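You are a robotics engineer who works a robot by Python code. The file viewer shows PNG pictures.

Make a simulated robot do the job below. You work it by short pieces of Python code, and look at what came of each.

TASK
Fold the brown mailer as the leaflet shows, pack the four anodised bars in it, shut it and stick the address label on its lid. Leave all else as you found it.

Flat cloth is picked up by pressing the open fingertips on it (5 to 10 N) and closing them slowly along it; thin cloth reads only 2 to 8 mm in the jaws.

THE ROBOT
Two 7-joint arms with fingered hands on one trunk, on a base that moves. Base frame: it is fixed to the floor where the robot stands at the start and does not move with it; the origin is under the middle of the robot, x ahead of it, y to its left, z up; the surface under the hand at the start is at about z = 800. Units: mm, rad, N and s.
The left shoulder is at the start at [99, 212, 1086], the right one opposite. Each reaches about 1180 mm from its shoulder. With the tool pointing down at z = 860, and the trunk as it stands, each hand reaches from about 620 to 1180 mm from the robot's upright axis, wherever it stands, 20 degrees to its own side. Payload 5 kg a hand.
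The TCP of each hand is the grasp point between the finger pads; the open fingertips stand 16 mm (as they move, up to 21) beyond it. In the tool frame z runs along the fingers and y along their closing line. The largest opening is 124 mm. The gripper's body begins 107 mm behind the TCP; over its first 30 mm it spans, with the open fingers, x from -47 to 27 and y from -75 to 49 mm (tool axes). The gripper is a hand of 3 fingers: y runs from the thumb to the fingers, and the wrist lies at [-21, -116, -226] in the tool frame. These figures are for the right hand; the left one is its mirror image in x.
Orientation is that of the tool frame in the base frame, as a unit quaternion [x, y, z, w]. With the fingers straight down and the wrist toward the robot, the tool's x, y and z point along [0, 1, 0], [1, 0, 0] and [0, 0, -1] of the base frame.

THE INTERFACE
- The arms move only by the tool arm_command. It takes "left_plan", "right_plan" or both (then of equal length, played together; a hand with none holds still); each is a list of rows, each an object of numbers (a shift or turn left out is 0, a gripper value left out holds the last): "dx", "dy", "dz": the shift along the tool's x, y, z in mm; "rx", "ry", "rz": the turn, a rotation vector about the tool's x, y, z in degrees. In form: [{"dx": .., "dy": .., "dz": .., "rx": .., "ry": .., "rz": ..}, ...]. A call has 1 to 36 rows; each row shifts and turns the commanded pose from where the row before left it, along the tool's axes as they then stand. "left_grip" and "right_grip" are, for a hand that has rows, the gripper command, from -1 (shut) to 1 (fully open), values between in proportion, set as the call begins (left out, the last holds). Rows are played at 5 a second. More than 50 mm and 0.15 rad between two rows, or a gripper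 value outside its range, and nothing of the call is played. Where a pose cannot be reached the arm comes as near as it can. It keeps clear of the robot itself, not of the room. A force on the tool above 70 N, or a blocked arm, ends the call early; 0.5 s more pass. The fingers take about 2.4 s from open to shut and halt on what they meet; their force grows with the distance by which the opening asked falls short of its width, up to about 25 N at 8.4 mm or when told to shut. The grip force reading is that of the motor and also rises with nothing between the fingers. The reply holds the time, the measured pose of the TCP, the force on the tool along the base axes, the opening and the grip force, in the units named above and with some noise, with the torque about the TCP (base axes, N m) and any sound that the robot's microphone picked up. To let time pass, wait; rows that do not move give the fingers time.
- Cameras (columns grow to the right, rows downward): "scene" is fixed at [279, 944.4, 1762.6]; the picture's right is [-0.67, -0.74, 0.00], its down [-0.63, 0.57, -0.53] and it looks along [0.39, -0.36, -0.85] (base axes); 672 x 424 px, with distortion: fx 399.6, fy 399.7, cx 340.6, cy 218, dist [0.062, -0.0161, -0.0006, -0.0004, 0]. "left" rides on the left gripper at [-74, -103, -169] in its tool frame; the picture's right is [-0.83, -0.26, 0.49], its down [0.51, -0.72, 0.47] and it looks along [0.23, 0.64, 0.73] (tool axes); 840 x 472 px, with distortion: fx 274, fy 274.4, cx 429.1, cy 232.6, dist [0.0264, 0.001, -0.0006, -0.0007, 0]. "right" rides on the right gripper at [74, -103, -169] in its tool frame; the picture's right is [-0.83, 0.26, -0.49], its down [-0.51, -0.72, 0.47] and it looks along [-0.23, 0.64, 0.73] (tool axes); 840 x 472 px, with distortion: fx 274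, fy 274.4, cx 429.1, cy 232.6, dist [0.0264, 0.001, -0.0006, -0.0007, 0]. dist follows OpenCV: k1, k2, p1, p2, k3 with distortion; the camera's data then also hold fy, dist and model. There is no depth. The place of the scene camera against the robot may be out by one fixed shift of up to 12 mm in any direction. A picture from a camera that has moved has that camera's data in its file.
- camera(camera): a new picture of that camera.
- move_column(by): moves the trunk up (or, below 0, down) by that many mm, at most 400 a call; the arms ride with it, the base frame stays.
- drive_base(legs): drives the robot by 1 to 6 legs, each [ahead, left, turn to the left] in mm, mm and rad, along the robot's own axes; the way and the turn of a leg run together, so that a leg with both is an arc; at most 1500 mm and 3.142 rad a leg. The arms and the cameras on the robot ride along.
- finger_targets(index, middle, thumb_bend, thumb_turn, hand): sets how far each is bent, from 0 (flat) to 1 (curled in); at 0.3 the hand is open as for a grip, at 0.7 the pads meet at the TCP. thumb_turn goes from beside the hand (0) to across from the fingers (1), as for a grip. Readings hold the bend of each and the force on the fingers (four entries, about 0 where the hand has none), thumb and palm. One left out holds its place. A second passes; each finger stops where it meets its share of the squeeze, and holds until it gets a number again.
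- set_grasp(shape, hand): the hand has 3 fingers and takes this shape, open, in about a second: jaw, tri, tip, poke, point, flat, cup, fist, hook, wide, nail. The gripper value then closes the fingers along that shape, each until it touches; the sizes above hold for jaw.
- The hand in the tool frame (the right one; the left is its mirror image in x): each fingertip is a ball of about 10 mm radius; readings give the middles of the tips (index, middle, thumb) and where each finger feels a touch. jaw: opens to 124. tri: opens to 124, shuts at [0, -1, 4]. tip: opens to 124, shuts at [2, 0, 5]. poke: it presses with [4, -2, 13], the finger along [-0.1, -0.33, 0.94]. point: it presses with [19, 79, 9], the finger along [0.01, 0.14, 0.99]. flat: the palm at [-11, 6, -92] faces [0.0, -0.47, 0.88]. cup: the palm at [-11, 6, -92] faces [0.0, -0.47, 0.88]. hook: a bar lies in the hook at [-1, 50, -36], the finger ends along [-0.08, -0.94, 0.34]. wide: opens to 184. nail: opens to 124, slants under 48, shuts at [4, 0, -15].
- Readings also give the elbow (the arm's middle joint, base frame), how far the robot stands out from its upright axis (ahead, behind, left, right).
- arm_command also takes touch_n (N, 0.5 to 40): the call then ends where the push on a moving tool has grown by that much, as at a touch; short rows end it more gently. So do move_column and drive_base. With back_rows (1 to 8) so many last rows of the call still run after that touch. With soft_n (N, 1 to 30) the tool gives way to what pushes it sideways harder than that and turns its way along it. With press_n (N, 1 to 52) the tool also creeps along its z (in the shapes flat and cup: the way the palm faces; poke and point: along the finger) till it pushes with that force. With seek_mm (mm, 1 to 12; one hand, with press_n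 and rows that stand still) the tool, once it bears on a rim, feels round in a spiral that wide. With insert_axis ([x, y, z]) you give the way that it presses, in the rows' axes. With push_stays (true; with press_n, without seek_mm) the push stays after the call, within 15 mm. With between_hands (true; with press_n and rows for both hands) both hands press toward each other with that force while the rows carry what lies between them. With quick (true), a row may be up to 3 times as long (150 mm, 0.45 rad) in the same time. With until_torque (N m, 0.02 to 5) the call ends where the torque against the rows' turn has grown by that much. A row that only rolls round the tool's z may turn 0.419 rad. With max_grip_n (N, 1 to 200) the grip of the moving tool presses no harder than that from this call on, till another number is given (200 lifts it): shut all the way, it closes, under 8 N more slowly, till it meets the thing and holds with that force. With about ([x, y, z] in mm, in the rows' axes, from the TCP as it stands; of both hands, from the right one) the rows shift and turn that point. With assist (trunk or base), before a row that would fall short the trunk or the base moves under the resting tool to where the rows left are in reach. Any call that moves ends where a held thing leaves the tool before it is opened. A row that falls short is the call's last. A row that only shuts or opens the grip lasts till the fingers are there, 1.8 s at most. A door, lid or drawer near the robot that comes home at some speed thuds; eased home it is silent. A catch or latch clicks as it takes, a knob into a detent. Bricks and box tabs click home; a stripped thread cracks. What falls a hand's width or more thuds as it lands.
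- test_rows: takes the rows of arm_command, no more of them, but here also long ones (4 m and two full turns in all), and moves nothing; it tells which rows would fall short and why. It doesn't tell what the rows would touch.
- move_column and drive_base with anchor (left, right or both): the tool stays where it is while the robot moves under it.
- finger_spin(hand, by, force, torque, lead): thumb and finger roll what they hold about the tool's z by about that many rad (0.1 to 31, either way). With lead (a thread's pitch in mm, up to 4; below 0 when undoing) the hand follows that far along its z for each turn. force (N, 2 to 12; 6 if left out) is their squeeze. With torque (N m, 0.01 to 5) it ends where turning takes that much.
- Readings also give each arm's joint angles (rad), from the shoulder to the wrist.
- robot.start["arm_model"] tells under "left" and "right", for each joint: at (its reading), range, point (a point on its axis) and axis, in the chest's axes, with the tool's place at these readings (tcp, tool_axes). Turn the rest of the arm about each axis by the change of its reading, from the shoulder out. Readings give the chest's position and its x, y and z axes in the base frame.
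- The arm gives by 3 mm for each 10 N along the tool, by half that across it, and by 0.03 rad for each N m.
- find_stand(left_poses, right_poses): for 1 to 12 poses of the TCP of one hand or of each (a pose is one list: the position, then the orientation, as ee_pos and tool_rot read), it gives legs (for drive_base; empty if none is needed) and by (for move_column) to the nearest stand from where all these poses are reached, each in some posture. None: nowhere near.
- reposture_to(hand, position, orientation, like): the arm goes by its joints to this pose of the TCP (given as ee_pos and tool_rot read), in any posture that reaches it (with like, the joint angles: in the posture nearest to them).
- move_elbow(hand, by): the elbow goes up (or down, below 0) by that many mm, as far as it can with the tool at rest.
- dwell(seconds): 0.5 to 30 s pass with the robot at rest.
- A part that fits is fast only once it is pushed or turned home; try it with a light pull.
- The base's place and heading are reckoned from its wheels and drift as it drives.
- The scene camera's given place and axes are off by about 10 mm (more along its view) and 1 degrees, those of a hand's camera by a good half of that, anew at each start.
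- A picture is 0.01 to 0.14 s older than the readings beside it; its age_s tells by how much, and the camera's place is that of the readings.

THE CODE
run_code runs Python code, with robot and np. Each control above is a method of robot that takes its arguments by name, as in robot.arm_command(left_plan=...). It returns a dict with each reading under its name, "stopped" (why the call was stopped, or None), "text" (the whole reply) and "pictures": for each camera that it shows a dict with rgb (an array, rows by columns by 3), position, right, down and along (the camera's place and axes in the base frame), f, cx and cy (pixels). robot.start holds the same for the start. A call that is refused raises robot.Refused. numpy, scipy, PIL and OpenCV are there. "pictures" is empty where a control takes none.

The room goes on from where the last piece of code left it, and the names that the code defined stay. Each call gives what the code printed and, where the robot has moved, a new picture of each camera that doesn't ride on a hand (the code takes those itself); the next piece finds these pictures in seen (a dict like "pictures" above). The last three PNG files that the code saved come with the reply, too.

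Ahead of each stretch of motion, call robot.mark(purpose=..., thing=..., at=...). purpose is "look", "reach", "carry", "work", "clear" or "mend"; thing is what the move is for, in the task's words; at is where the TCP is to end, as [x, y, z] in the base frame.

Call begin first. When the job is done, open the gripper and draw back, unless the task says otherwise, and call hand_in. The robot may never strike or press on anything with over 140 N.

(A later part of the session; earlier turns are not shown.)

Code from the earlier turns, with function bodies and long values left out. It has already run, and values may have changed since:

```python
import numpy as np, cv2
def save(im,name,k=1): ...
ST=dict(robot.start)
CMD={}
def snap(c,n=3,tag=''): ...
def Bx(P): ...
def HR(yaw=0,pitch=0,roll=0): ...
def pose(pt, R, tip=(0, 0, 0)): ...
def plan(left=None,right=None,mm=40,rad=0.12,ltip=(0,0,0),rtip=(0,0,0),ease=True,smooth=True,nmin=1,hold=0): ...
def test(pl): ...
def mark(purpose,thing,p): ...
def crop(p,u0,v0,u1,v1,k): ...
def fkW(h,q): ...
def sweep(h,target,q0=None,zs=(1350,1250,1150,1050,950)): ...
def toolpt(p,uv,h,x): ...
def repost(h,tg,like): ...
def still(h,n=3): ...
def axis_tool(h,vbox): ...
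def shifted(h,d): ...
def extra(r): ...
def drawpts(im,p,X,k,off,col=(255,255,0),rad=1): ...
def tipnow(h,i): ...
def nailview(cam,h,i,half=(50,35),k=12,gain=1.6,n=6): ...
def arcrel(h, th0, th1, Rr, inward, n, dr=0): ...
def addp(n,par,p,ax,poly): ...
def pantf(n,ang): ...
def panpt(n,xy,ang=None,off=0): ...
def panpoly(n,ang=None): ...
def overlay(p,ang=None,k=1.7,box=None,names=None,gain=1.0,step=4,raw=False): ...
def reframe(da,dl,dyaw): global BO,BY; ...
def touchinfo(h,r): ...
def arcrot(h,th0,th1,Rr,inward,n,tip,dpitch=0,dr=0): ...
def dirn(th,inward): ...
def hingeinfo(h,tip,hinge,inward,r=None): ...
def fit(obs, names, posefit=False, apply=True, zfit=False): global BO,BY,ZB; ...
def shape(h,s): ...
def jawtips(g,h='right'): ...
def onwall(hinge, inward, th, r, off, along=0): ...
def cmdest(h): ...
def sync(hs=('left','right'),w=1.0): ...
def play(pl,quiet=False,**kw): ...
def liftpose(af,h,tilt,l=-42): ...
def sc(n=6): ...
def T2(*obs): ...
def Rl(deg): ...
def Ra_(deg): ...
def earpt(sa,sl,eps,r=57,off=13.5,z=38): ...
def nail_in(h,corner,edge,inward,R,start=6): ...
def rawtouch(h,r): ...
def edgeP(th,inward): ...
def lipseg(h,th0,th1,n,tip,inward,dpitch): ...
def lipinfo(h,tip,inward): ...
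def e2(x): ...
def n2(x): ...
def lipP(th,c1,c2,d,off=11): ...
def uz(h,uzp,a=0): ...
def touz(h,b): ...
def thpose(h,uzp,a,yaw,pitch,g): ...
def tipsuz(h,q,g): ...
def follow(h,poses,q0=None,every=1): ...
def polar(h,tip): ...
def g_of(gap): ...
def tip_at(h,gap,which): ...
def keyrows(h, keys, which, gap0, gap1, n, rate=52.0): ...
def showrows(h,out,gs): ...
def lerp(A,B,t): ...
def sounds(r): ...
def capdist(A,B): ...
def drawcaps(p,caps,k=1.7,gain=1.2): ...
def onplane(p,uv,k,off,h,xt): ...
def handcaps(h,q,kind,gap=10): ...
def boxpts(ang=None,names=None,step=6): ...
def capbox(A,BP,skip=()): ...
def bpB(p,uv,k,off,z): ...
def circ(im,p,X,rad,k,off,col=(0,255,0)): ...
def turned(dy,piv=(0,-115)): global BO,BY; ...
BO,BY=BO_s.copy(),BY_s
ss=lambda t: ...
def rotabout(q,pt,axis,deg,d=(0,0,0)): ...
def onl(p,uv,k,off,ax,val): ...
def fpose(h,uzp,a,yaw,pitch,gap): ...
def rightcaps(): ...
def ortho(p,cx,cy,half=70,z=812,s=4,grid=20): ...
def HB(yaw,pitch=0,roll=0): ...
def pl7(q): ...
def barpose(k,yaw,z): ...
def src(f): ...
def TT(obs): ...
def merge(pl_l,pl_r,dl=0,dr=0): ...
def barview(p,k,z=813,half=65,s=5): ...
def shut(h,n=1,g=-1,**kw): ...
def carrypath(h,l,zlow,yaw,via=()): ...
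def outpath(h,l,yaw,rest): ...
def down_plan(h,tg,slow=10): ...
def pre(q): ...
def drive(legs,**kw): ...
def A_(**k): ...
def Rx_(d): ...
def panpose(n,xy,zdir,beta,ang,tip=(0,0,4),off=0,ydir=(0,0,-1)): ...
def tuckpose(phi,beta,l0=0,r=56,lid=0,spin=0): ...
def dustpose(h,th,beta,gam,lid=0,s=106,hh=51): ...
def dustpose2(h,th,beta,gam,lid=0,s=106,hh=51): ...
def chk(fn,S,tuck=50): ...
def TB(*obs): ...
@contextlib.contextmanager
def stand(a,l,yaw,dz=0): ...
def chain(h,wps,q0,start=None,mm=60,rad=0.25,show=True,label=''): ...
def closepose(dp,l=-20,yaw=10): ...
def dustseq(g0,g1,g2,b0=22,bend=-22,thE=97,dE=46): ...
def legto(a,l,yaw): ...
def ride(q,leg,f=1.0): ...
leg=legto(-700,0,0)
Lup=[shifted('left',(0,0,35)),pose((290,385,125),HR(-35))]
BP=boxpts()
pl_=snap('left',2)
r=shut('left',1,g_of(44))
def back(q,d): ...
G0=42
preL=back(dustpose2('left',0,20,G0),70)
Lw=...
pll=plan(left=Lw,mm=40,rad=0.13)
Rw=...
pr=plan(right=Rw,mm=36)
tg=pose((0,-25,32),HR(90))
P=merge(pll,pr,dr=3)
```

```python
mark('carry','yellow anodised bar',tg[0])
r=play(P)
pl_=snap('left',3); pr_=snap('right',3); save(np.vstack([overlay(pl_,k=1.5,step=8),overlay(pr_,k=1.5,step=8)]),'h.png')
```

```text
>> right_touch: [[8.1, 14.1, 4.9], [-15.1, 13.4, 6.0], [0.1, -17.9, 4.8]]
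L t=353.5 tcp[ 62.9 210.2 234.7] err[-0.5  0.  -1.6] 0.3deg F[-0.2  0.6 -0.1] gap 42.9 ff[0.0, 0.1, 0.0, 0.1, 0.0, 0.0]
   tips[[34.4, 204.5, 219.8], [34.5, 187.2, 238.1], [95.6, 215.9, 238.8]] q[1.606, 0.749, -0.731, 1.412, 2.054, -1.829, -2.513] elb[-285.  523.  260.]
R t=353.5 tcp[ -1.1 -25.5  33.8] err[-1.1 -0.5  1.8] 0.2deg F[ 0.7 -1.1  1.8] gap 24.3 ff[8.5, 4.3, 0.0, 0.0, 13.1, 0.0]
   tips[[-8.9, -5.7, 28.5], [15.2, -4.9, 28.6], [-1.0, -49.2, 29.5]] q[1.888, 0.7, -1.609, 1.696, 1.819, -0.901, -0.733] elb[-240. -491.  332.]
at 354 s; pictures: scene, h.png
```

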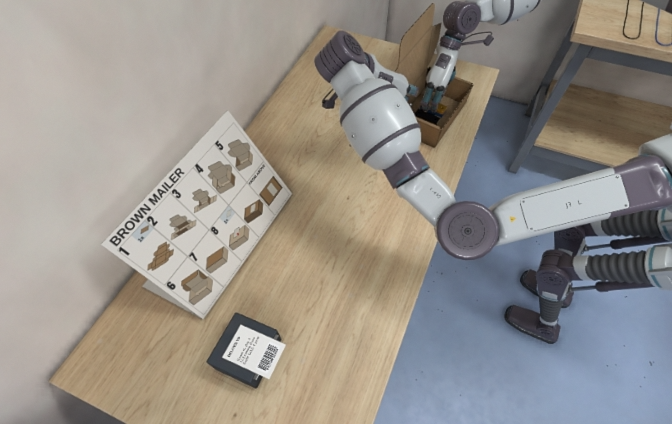

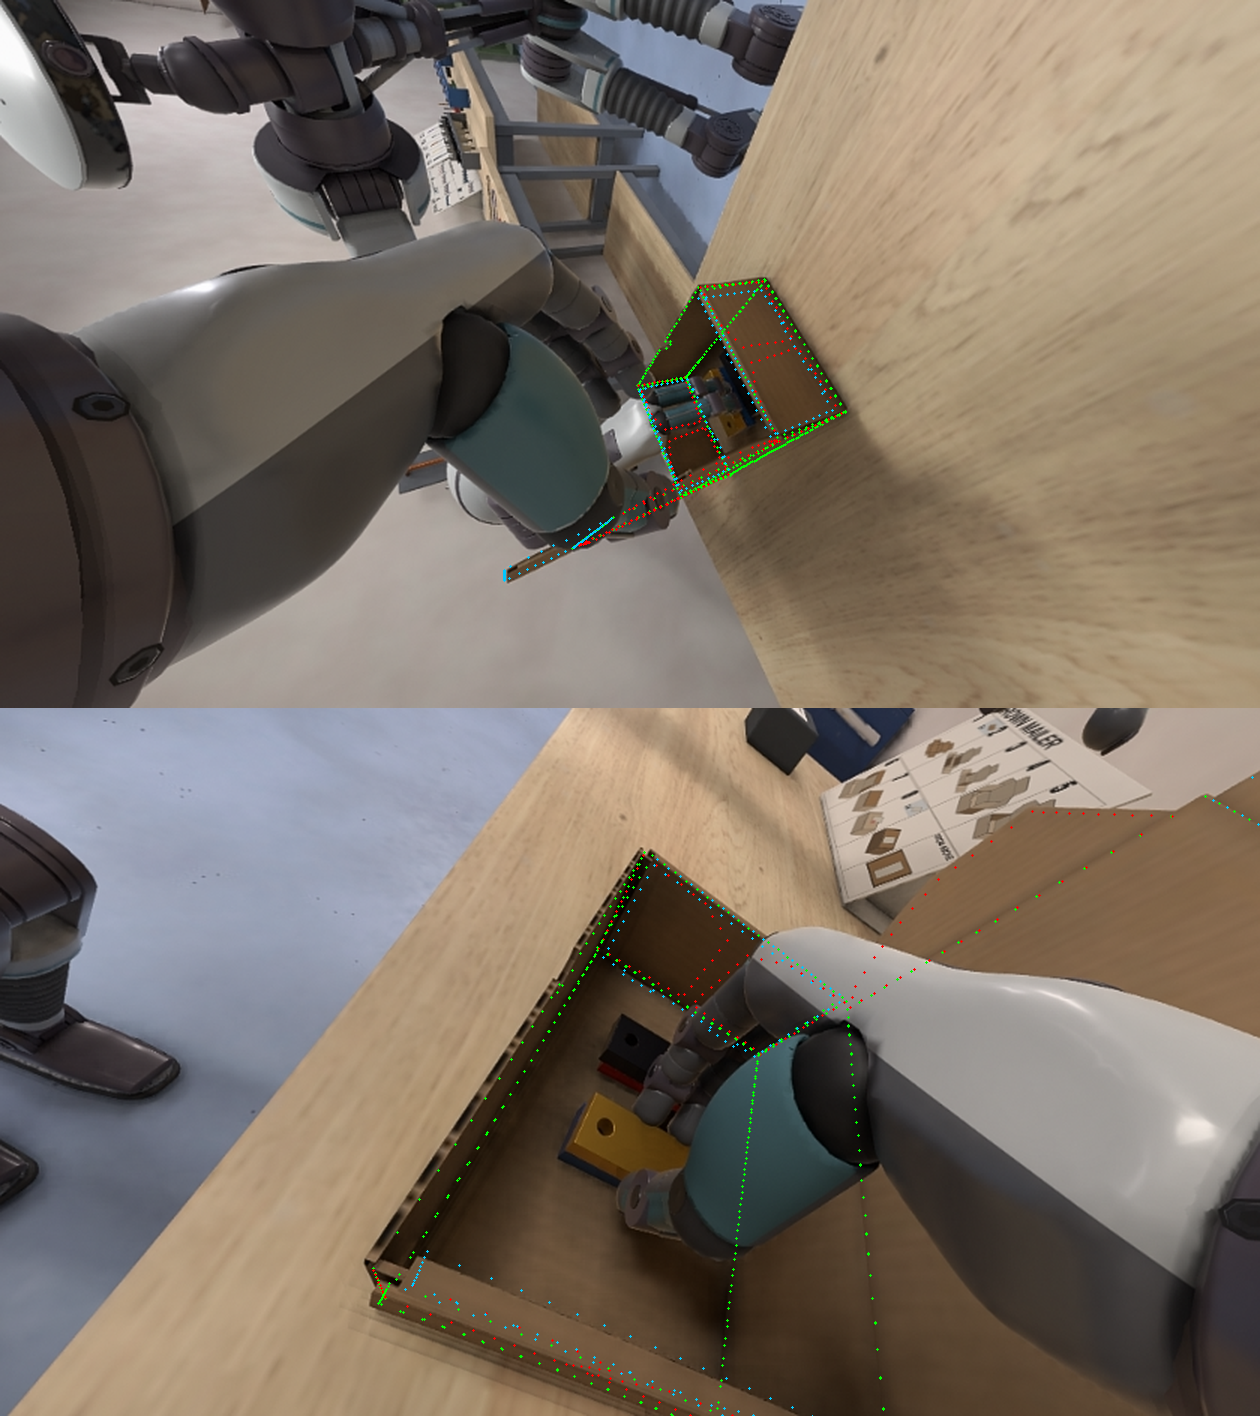

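```python
mark('clear','yellow anodised bar',CMD['right'][0])
r=shut('right',1,g_of(41))
TL0,TR,TSP=-25,54,20
def tk(phi,beta,lid=0):
    q=tuckpose(phi,0,TL0,TR,lid,TSP); c=Bx(q[0]+q[1][:,2]*4)
    return rotabout(q,c,(0,-1,0),beta)
g=tk(0,8); preT=back(g,48)
Rw=[pose((0,-25,90),HR(90)),pose((-15,-32,170),HR(72,5)),pose((-5,-42,275),HR(40,8,8)),lerp(pose((35,-45,345),HR(15,8,15)),preT,0.3),preT]
pr=plan(right=Rw,mm=40,rad=0.13)
for q in pr['right']: print(Bx(q[0]).round(),capbox(handcaps('right',q,'jaw',46),BP),capdist(handcaps('left',CMD['left'],'jaw',44),handcaps('right',q,'jaw',46))[0])
TS=[(0,8,0),(6,18,1.5),(18,16,3),(35,8,3),(55,-4,3),(75,-15,3),(92,-22,3)]
tw=[tk(*s) for s in TS]
for s,q in zip(TS,tw):
    ang=A_(tuck=s[0],lid=s[2]); print(s,Bx(q[0]).round(),capbox(handcaps('right',q,'jaw',2),boxpts(ang),skip=(7,8,10,11,13)),capdist(handcaps('left',CMD['left'],'jaw',44),handcaps('right',q,'jaw',4))[0])
follow('right',pr['right']+tw,every=2); test({'right':pr['right']+tw})
```

```text
>> left_mean force: [-0.15, 0.05, -0.05] | right_mean force: [0.33, -0.18, 0.75] | right_touch: [-, [-14.9, 47.1, 5.2], -]
R t=354.9 tcp[ -1.8 -24.7  33.7] err[-1.2  0.5  1.1] 0.1deg F[-0.7 -0.2  0.9] gap 38.4 ff[0.1, 0.5, 0.1, 0.1, 0.0, 0.0]
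   tips[[-9.8, 5.3, 28.5], [14.3, 5.0, 28.4], [-1.2, -57.7, 29.7]] q[1.887, 0.702, -1.609, 1.696, 1.819, -0.899, -0.735] elb[-239. -487.  329.]
  touch right 1 rel ball (box axes) [-1.3 17.4  0.2] at [13.  22.4 28.6]
[ -0. -25.  50.] (24.8, (12, 'brR')) 168.6
[ -0. -25.  80.] (28.4, (3, 'tuck')) 157.2
[ -3. -26. 115.] (45.1, (13, 'brR')) 151.4
[-11. -29. 144.] (56.4, (9, 'lid')) 147.7
[-15. -32. 172.] (56.3, (9, 'lid')) 149.7
[-15. -35. 197.] (50.8, (9, 'tuck')) 156.4
[-13. -37. 221.] (44.8, (9, 'tuck')) 165.7
[-11. -39. 244.] (38.3, (9, 'tuck')) 171.5
[ -7. -41. 265.] (31.9, (9, 'tuck')) 179.9
[ -2. -42. 285.] (30.4, (10, 'tuck')) 189.2
[  8. -43. 306.] (27.0, (10, 'tuck')) 198.0
[ 22. -44. 326.] (25.2, (11, 'tuck')) 208.9
[ 38. -44. 339.] (21.8, (11, 'tuck')) 219.8
[ 56. -44. 342.] (18.8, (11, 'tuck')) 227.9
[ 75. -43. 339.] (20.3, (11, 'tuck')) 229.1
[ 87. -43. 335.] (24.7, (11, 'tuck')) 226.2
(0, 8, 0) [ 91. -26. 290.] (30.0, (6, 'tuck')) 201.4
(6, 18, 1.5) [ 79. -26. 290.] (27.9, (6, 'tuck')) 198.8
(18, 16, 3) [ 62. -26. 287.] (28.3, (6, 'tuck')) 195.0
(35, 8, 3) [ 47. -26. 280.] (30.0, (6, 'tuck')) 191.3
(55, -4, 3) [ 34. -26. 266.] (33.2, (6, 'tuck')) 187.7
(75, -15, 3) [ 25. -26. 249.] (36.7, (12, 'tuck')) 185.4
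(92, -22, 3) [ 23. -26. 232.] (35.8, (12, 'tuck')) 184.5
   0 [ 1.91  0.7  -1.6   1.7   1.83 -0.92 -0.72] err 0.0 margin 0.81 elbow [-239. -494.  337.] wrist [  21. -141.  275.]
   2 [ 1.98  0.74 -1.58  1.78  1.82 -0.92 -0.57] err 0.0 margin 0.74 elbow [-247. -510.  368.] wrist [   7. -148.  337.]
   4 [ 2.05  0.83 -1.57  1.92  1.68 -0.83 -0.21] err 0.0 margin 0.59 elbow [-273. -542.  396.] wrist [ -37. -167.  386.]
   6 [ 2.12  0.87 -1.56  1.99  1.56 -0.82  0.14] err 0.0 margin 0.53 elbow [-286. -556.  419.] wrist [ -60. -175.  429.]
   8 [ 2.18  0.89 -1.55  2.03  1.44 -0.87  0.49] err 0.0 margin 0.48 elbow [-294. -562.  438.] wrist [ -79. -177.  468.]
   10 [ 2.23  0.88 -1.52  2.04  1.33 -0.95  0.81] err 0.0 margin 0.48 elbow [-294. -560.  456.] wrist [ -87. -171.  504.]
   12 [ 2.27  0.85 -1.51  1.99  1.26 -1.04  1.08] err 0.0 margin 0.52 elbow [-283. -547.  471.] wrist [ -78. -159.  533.]
   14 [ 2.26  0.8  -1.52  1.93  1.18 -1.1   1.3 ] err 0.0 margin 0.58 elbow [-266. -529.  472.] wrist [ -55. -144.  532.]
   16 [ 2.2   0.75 -1.55  1.91  1.08 -1.08  1.4 ] err 0.0 margin 0.61 elbow [-250. -513.  451.] wrist [ -42. -124.  484.]
   18 [ 2.02  0.85 -1.53  2.2   0.29 -1.1   1.69] err 0.0 margin 0.31 elbow [-278. -547.  385.] wrist [-148. -124.  392.]
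   20 [ 1.84  0.87 -1.56  2.29 -0.25 -1.15  1.82] err 0.0 margin 0.22 elbow [-295. -555.  327.] wrist [-198. -124.  305.]
   22 [ 1.68  0.85 -1.65  2.22 -0.85 -1.2   1.98] err 0.0 margin 0.29 elbow [-308. -549.  268.] wrist [-209. -124.  193.]
test: every row is in reach
right fingertips at the last pose, as now bent (base frame): [[868.0, 40.0, 1060.0], [881.0, 20.0, 1057.0], [851.0, 28.0, 1001.0]]
at 355 s; pictures: scene
```

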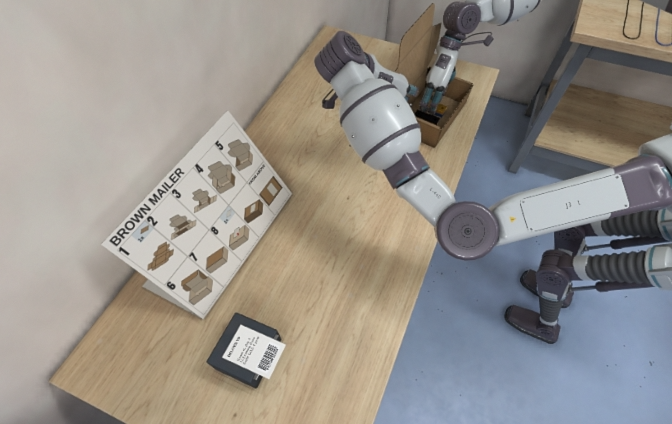

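```python
Rw[0]=pose((0,-28,85),HR(90))
pr=plan(right=Rw,mm=40,rad=0.13)
mark('reach','tuck flap of the mailer',preT[0])
r=play(pr)
pl_=snap('left',3); pr_=snap('right',3); save(np.vstack([overlay(pl_,k=1.5,step=8),overlay(pr_,k=1.5,step=8)]),'h.png')
Sa=sc(6); save(overlay(Sa,k=6,box=(340,0,500,200),step=6),'s.png')
```

```text
R t=358.6 tcp[ 87.  -41.8 335.5] err[-0.2  1.   0.4] 0.3deg F[-0.   0.4  0.4] gap 38.7 ff[0.0, 0.0, 0.0, 0.0, 0.0, 0.0]
   tips[[117.1, -32.6, 335.7], [118.9, -55.0, 327.8], [54.4, -40.9, 328.9]] q[2.274, 0.778, -1.553, 1.904, 1.168, -1.1, 1.358] elb[-262. -523.  481.]
at 359 s; pictures: scene, h.png, s.png
```

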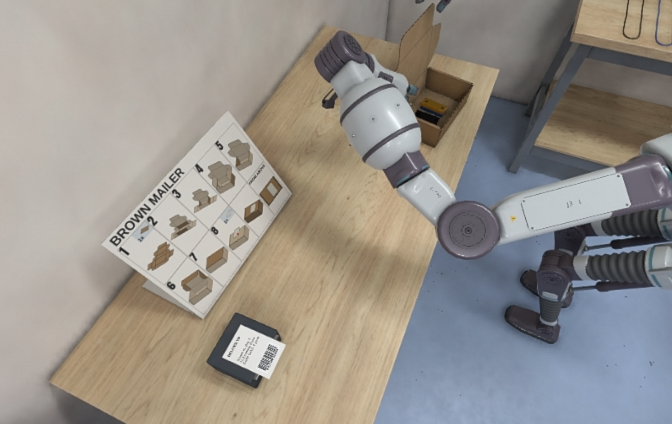

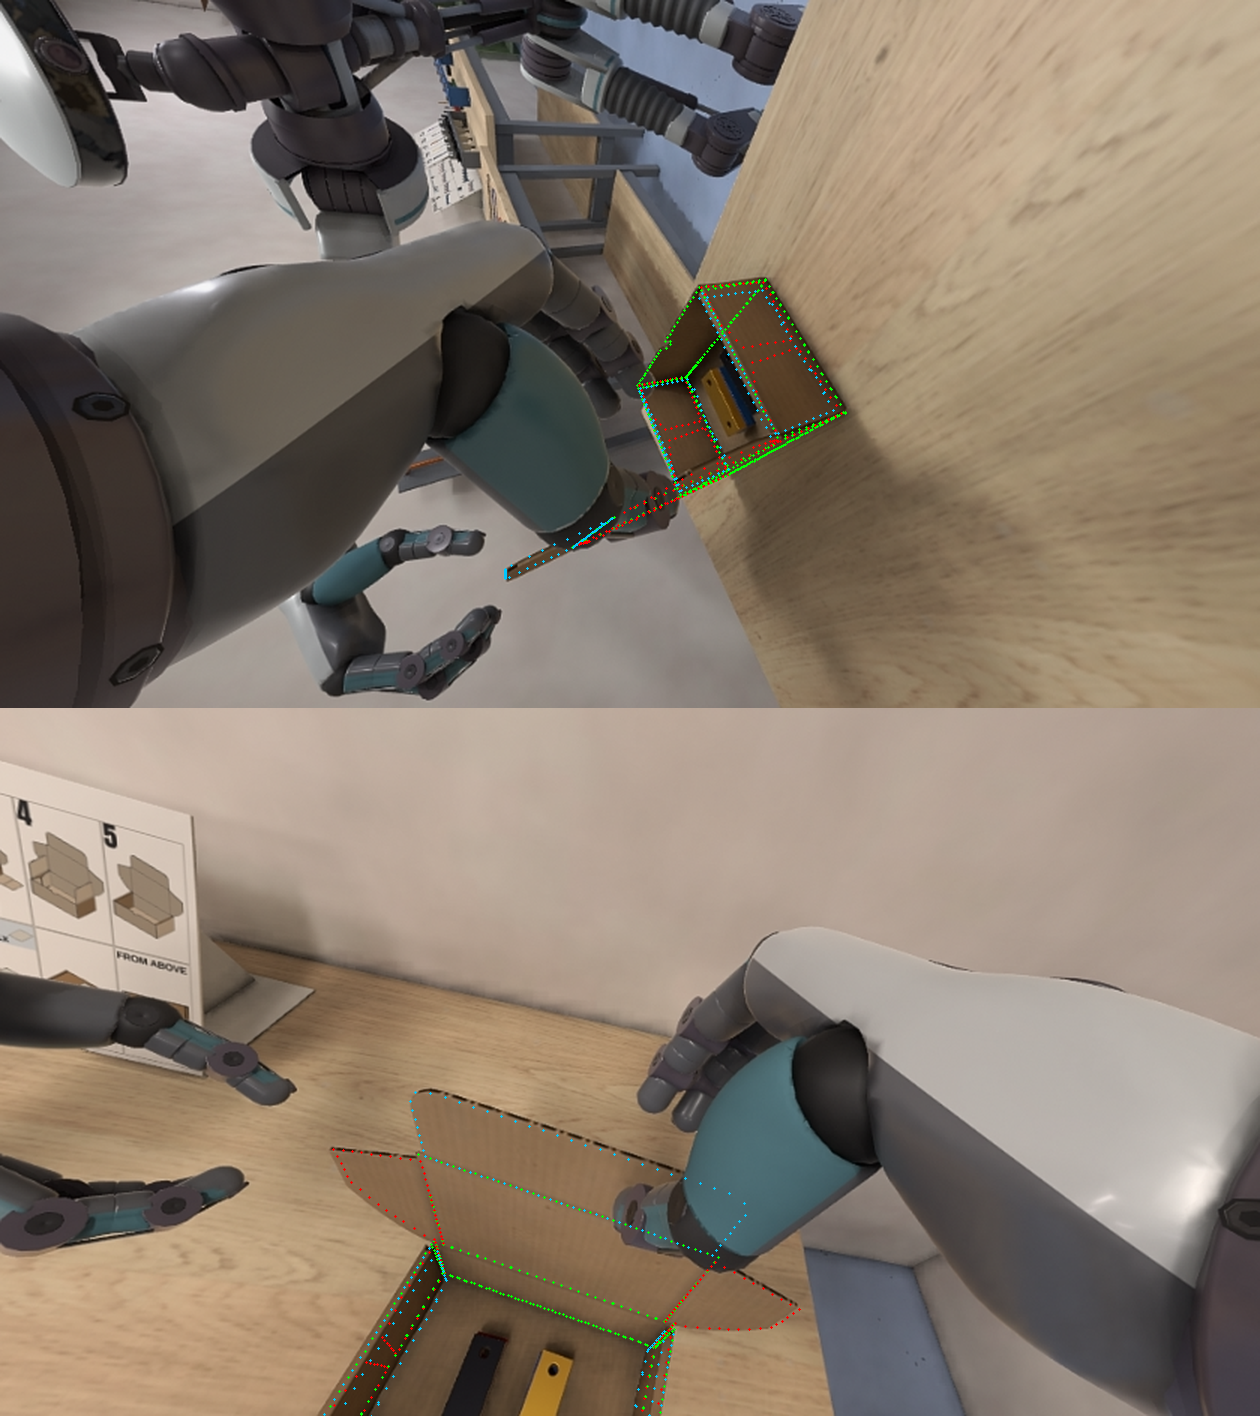

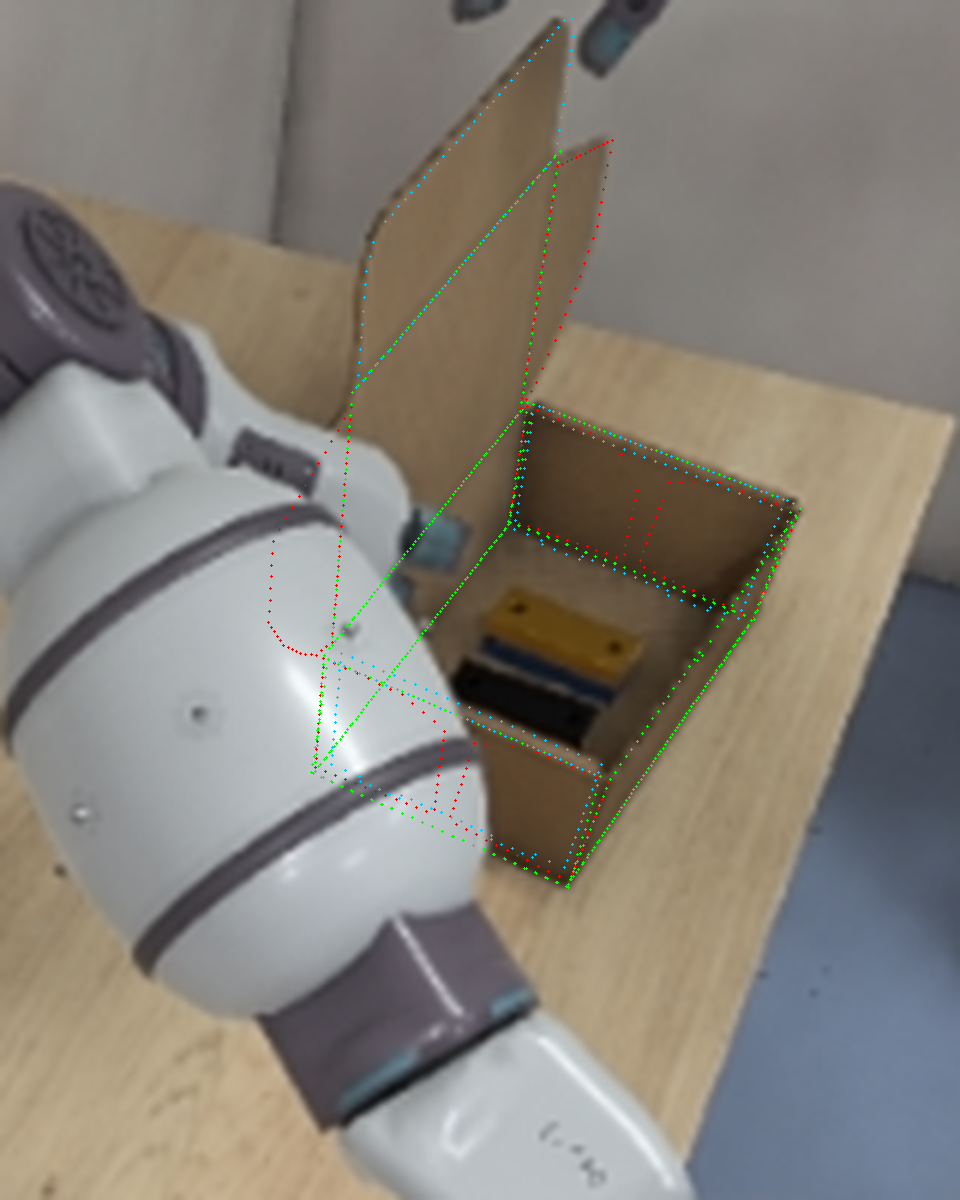

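```python
mark('reach','tuck flap of the mailer',tw[0][0])
r=play(plan(right=[tw[0]],mm=16,nmin=3),right_grip=g_of(28),quiet=True)
r=shut('right',2,max_grip_n=14)
pl_=snap('left',2); save(overlay(pl_,k=4,box=(250,200,600,472),step=8),'h.png')
```

```text
>> left_mean force: [0.04, -0.17, -0.06] | right_mean force: [-0.03, 0.14, 0.0] | right_touch: [[7.3, 0.1, 2.6], [-15.1, -1.2, 4.5], [-0.5, -3.4, 3.8]]
R t=362.8 tcp[ 90.8 -26.  289.6] err[-0.2  0.1  0.1] 0.2deg F[-0.3 -0.2 -0.8] gap 1.2 ff[6.9, 4.7, 0.0, 0.0, 11.7, 0.0]
   tips[[97.8, -16.5, 289.3], [97.9, -38.0, 281.4], [79.2, -25.2, 285.7]] q[2.238, 0.754, -1.592, 1.911, 1.089, -1.065, 1.414] elb[-253. -514.  460.]
  touch right 0 rel ball (box axes) [-7.  -1.8  0.3] at [ 90.9 -18.3 289.6]
  touch right 1 rel ball (box axes) [-7.5 -0.8 -1.2] at [ 90.4 -38.7 280.2]
  touch right 2 rel ball (box axes) [ 8.5 -0.  -0.1] at [ 87.7 -25.2 285.6]
at 363 s; pictures: scene, h.png
```

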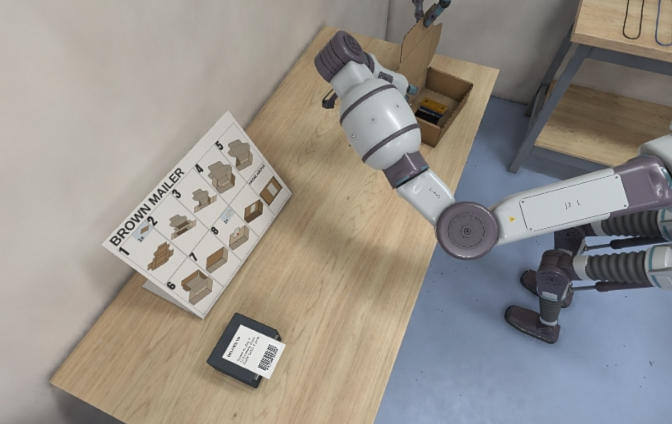

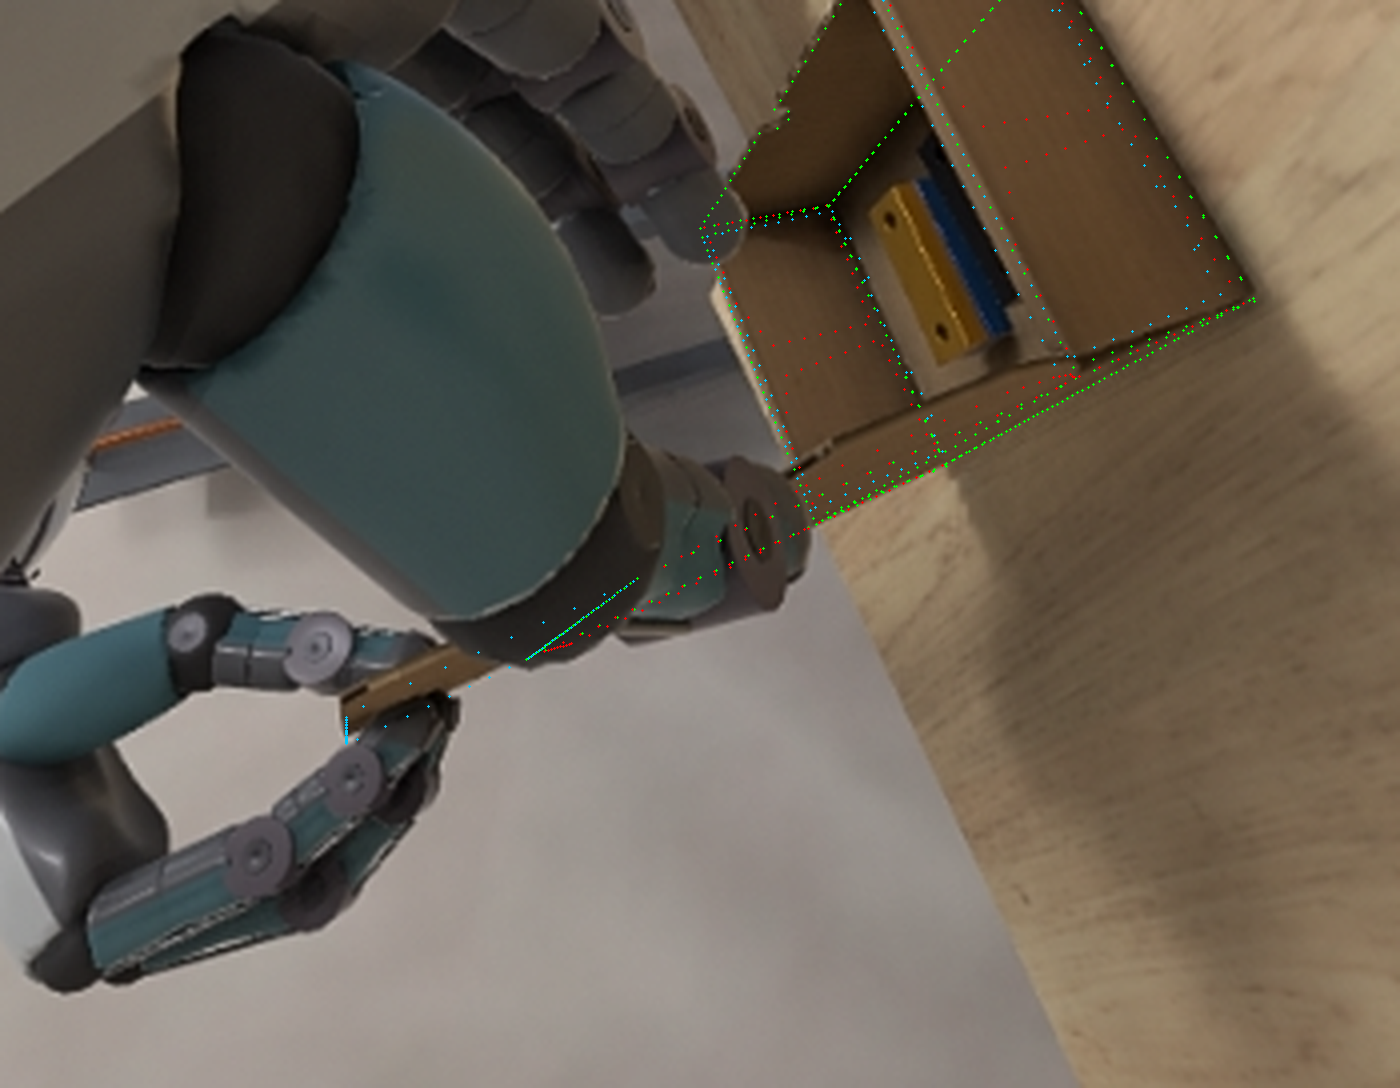

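```python
mark('work','tuck flap of the mailer',tw[-1][0])
r=play(plan(right=tw[1:4],mm=7,rad=0.07,rtip=(0,0,4))); touchinfo('right',r); print(ST['right_ft_torque'])
ang=A_(tuck=35,lid=3)
pl_=snap('left',2); pr_=snap('right',2); save(np.vstack([overlay(pl_,ang,k=3.6,box=(250,200,600,472),step=8),overlay(pr_,ang,k=1.5,step=8)]),'h.png')
Sa=sc(4); save(overlay(Sa,ang,k=6,box=(340,0,500,160),step=6),'s.png')
```

```text
>> right_touch: [[9.3, 3.2, 1.7], [-14.5, -1.4, 1.4], [-0.5, -3.2, 6.1]]
R t=365.4 tcp[ 45.4 -27.4 283.8] err[-1.8 -1.1  4.1] 0.3deg F[-1.2 -1.2  4.9] gap 0.9 ff[9.7, 4.9, 0.0, 0.0, 13.6, 0.0]
   tips[[53.3, -17.9, 289.2], [56.2, -39.3, 281.6], [38.8, -25.6, 275.3]] q[1.988, 0.869, -1.602, 2.267, 0.017, -1.121, 1.81] elb[-289. -552.  376.]
  touch right 0 rel ball (box axes) [-6.6 -0.3 -2. ] at [ 46.7 -18.1 287.2]
  touch right 1 rel ball (box axes) [-7.5 -1.3 -3.4] at [ 48.7 -40.5 278.2]
  touch right 2 rel ball (box axes) [ 8.3 -0.2  2. ] at [ 47.1 -25.8 277.3]
[-0.05, 0.09, 0.0]
at 365 s; pictures: scene, h.png, s.png
```

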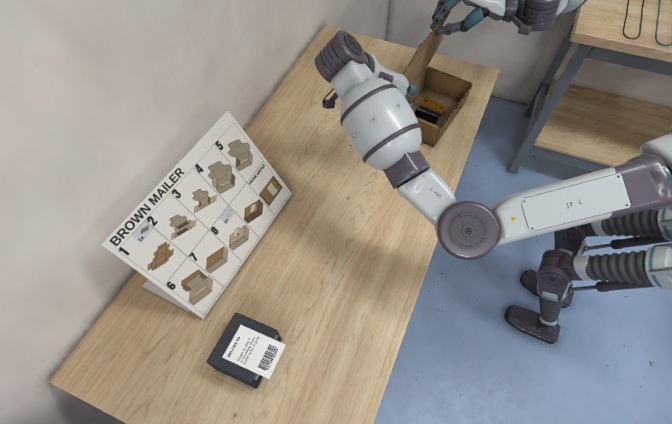

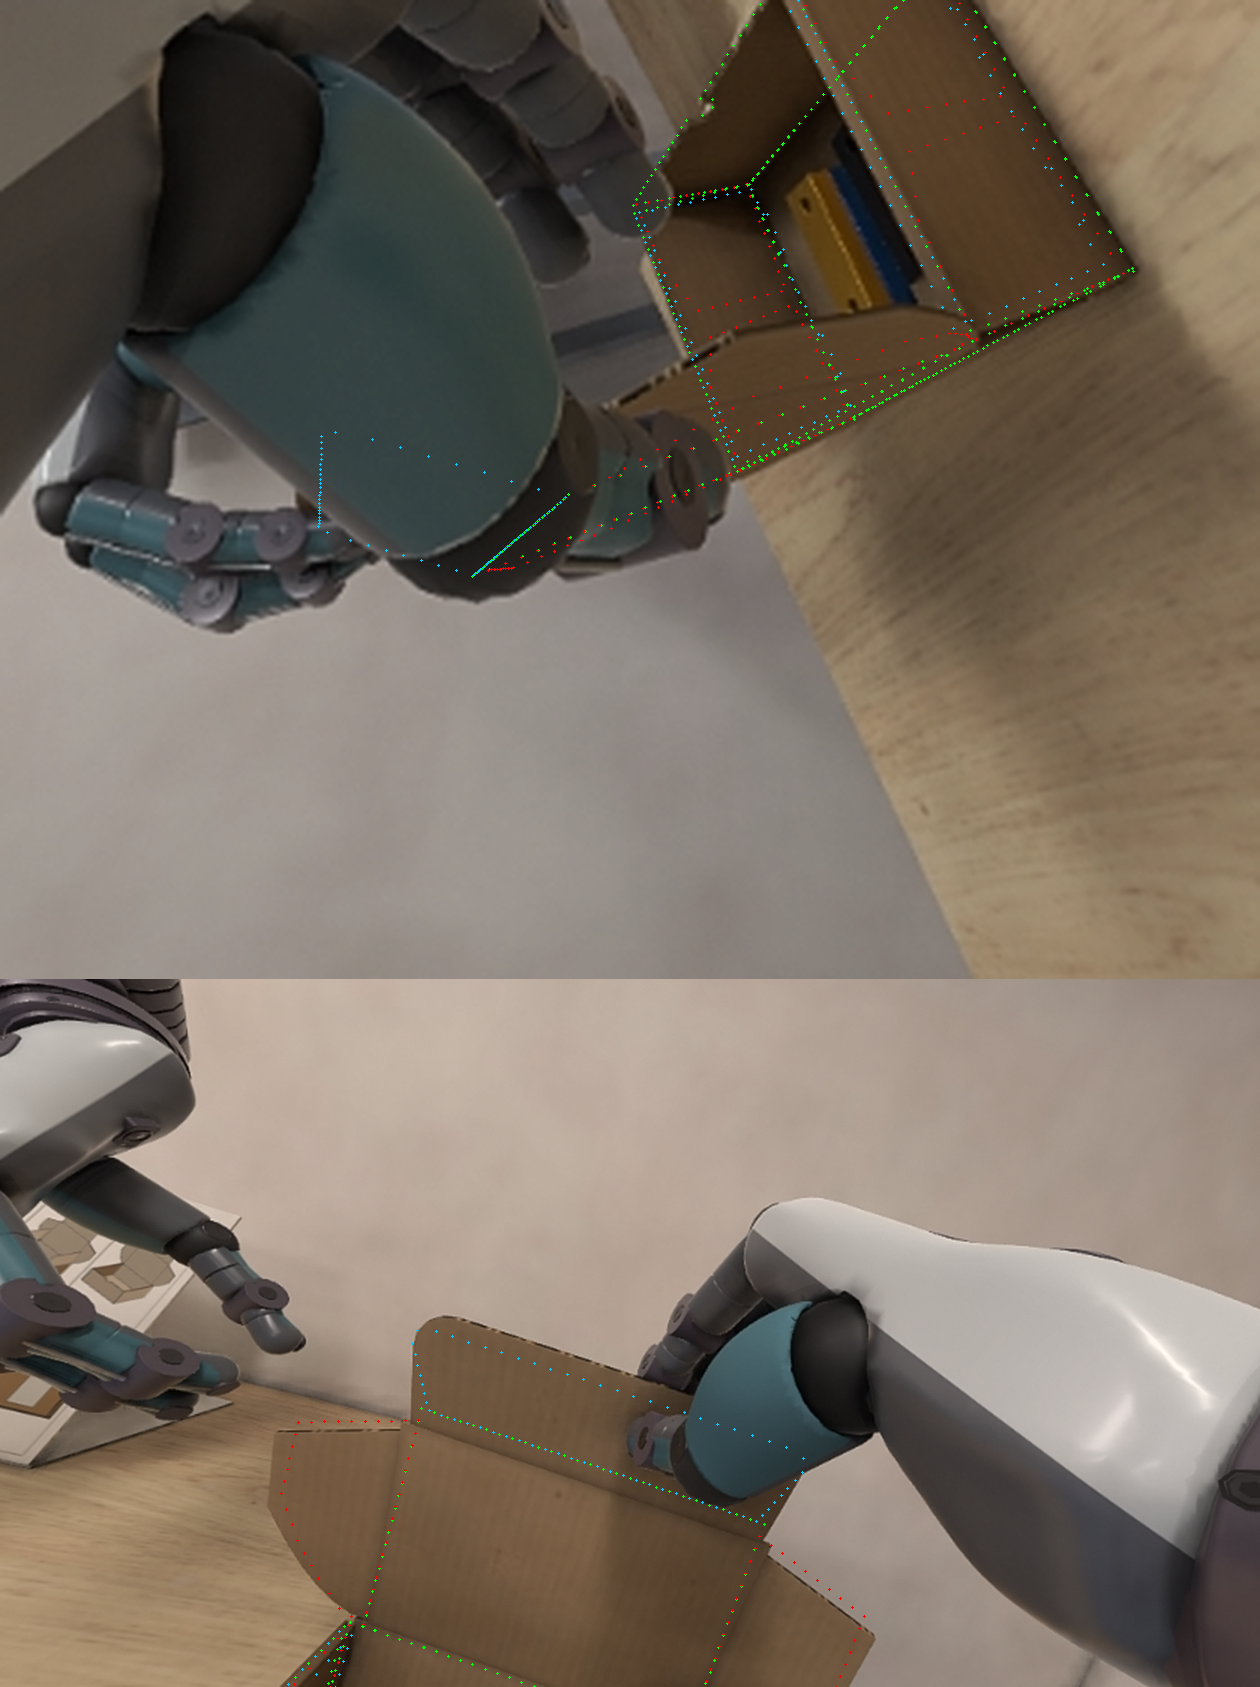

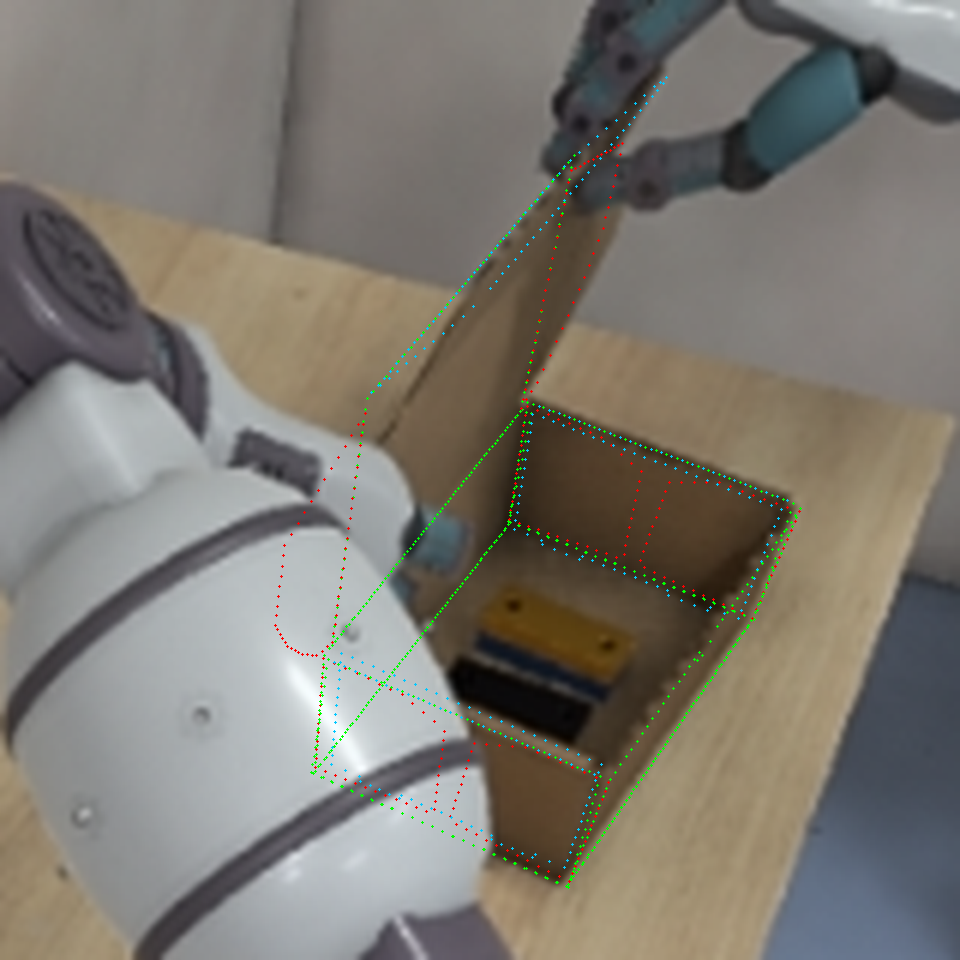

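```python
save(np.clip(crop(pr_,160,200,620,472,3.6)*1.2,0,255).astype(np.uint8),'r.png')
o=[(pr_,'dfL',(275,179),(274,453),1.5),(pr_,'dfL',(227,179),(269,527),1.5),(pr_,'dfR',(275,-179),(875,657),1.5),(pr_,'dfR',(300,-107.5),(770,567),1.5),(pr_,'tuck',(382,88),(443,337),1.5),(pr_,'tuck',(308,103),(412,441),1.5),(pr_,'lid',(158,107.5),(360,640),1.5)]
fit(o,['lid','tuck'],False,False); fit(o,['lid','tuck'],True,False)
```

```text
{'lid': np.float64(9.2), 'tuck': np.float64(13.2)} res [2.6, -0.9, 0.3, -3.8, -0.1, 0.3, -3.4, 5.8, -0.4, -0.8, -0.4, 0.7, 2.0, 5.2]
{'lid': np.float64(8.9), 'tuck': np.float64(13.9), 'da': np.float64(-0.9), 'dl': np.float64(-1.3), 'dyaw': np.float64(0.5)} res [1.5, 0.0, -1.2, -2.5, 0.1, -0.8, -2.7, 5.3, -0.1, -0.1, -0.1, 1.3, 1.2, 7.0]
at 365 s; pictures: r.png
```

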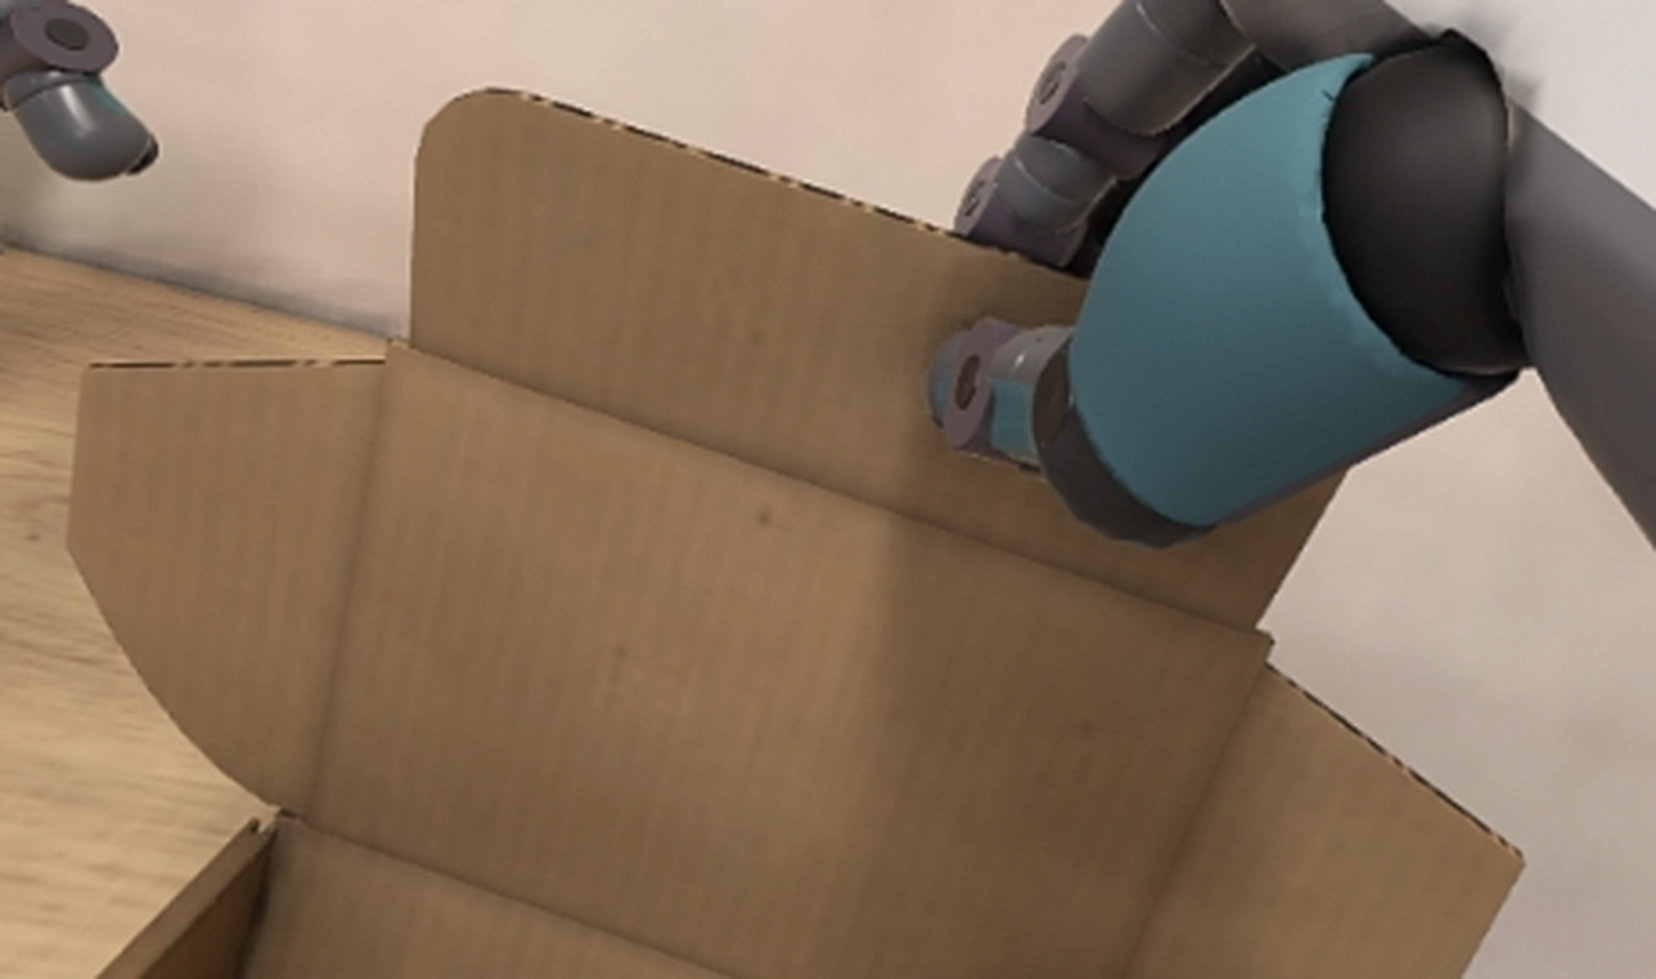

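```python
w2=[tk(45,7,1),tk(58,0,0)]
print([Bx(q[0]).round() for q in w2])
r=play(plan(right=w2,mm=4,rad=0.05,rtip=(0,0,4))); touchinfo('right',r); print(ST['right_ft_torque'])
ang=A_(tuck=55,lid=1)
pl_=snap('left',2); pr_=snap('right',2); save(np.vstack([overlay(pl_,ang,k=3.6,box=(250,200,600,472),step=8),overlay(pr_,ang,k=1.5,step=8)]),'h.png')
Sa=sc(4); save(overlay(Sa,ang,k=6,box=(340,0,500,160),step=6),'s.png')
```

```text
[array([ 46., -26., 275.]), array([ 41., -26., 266.])]
  >> right_touch: [[9.3, 2.2, 3.0], [-15.0, 0.1, 3.9], [0.1, -2.0, 3.9]]
R t=367.3 tcp[ 39.  -26.9 271.4] err[-2.3 -0.5  5.8] 0.6deg F[-1.4 -1.3  9.7] gap 0.0 ff[9.5, 6.8, 0.0, 0.0, 11.0, 0.0]
   tips[[45.3, -17.0, 278.0], [51.6, -38.8, 271.9], [35.1, -24.8, 261.7]] q[1.887, 0.869, -1.644, 2.278, -0.363, -1.159, 1.894] elb[-295. -554.  339.]
  touch right 0 rel ball (box axes) [-5.4 -0.1 -4.6] at [ 39.9 -17.1 273.4]
  touch right 1 rel ball (box axes) [-5.4 -0.8 -5.4] at [ 46.2 -39.6 266.5]
  touch right 2 rel ball (box axes) [ 5.7 -0.6  6. ] at [ 40.8 -25.4 267.7]
[0.02, -0.01, 0.0]
at 367 s; pictures: scene, h.png, s.png
```

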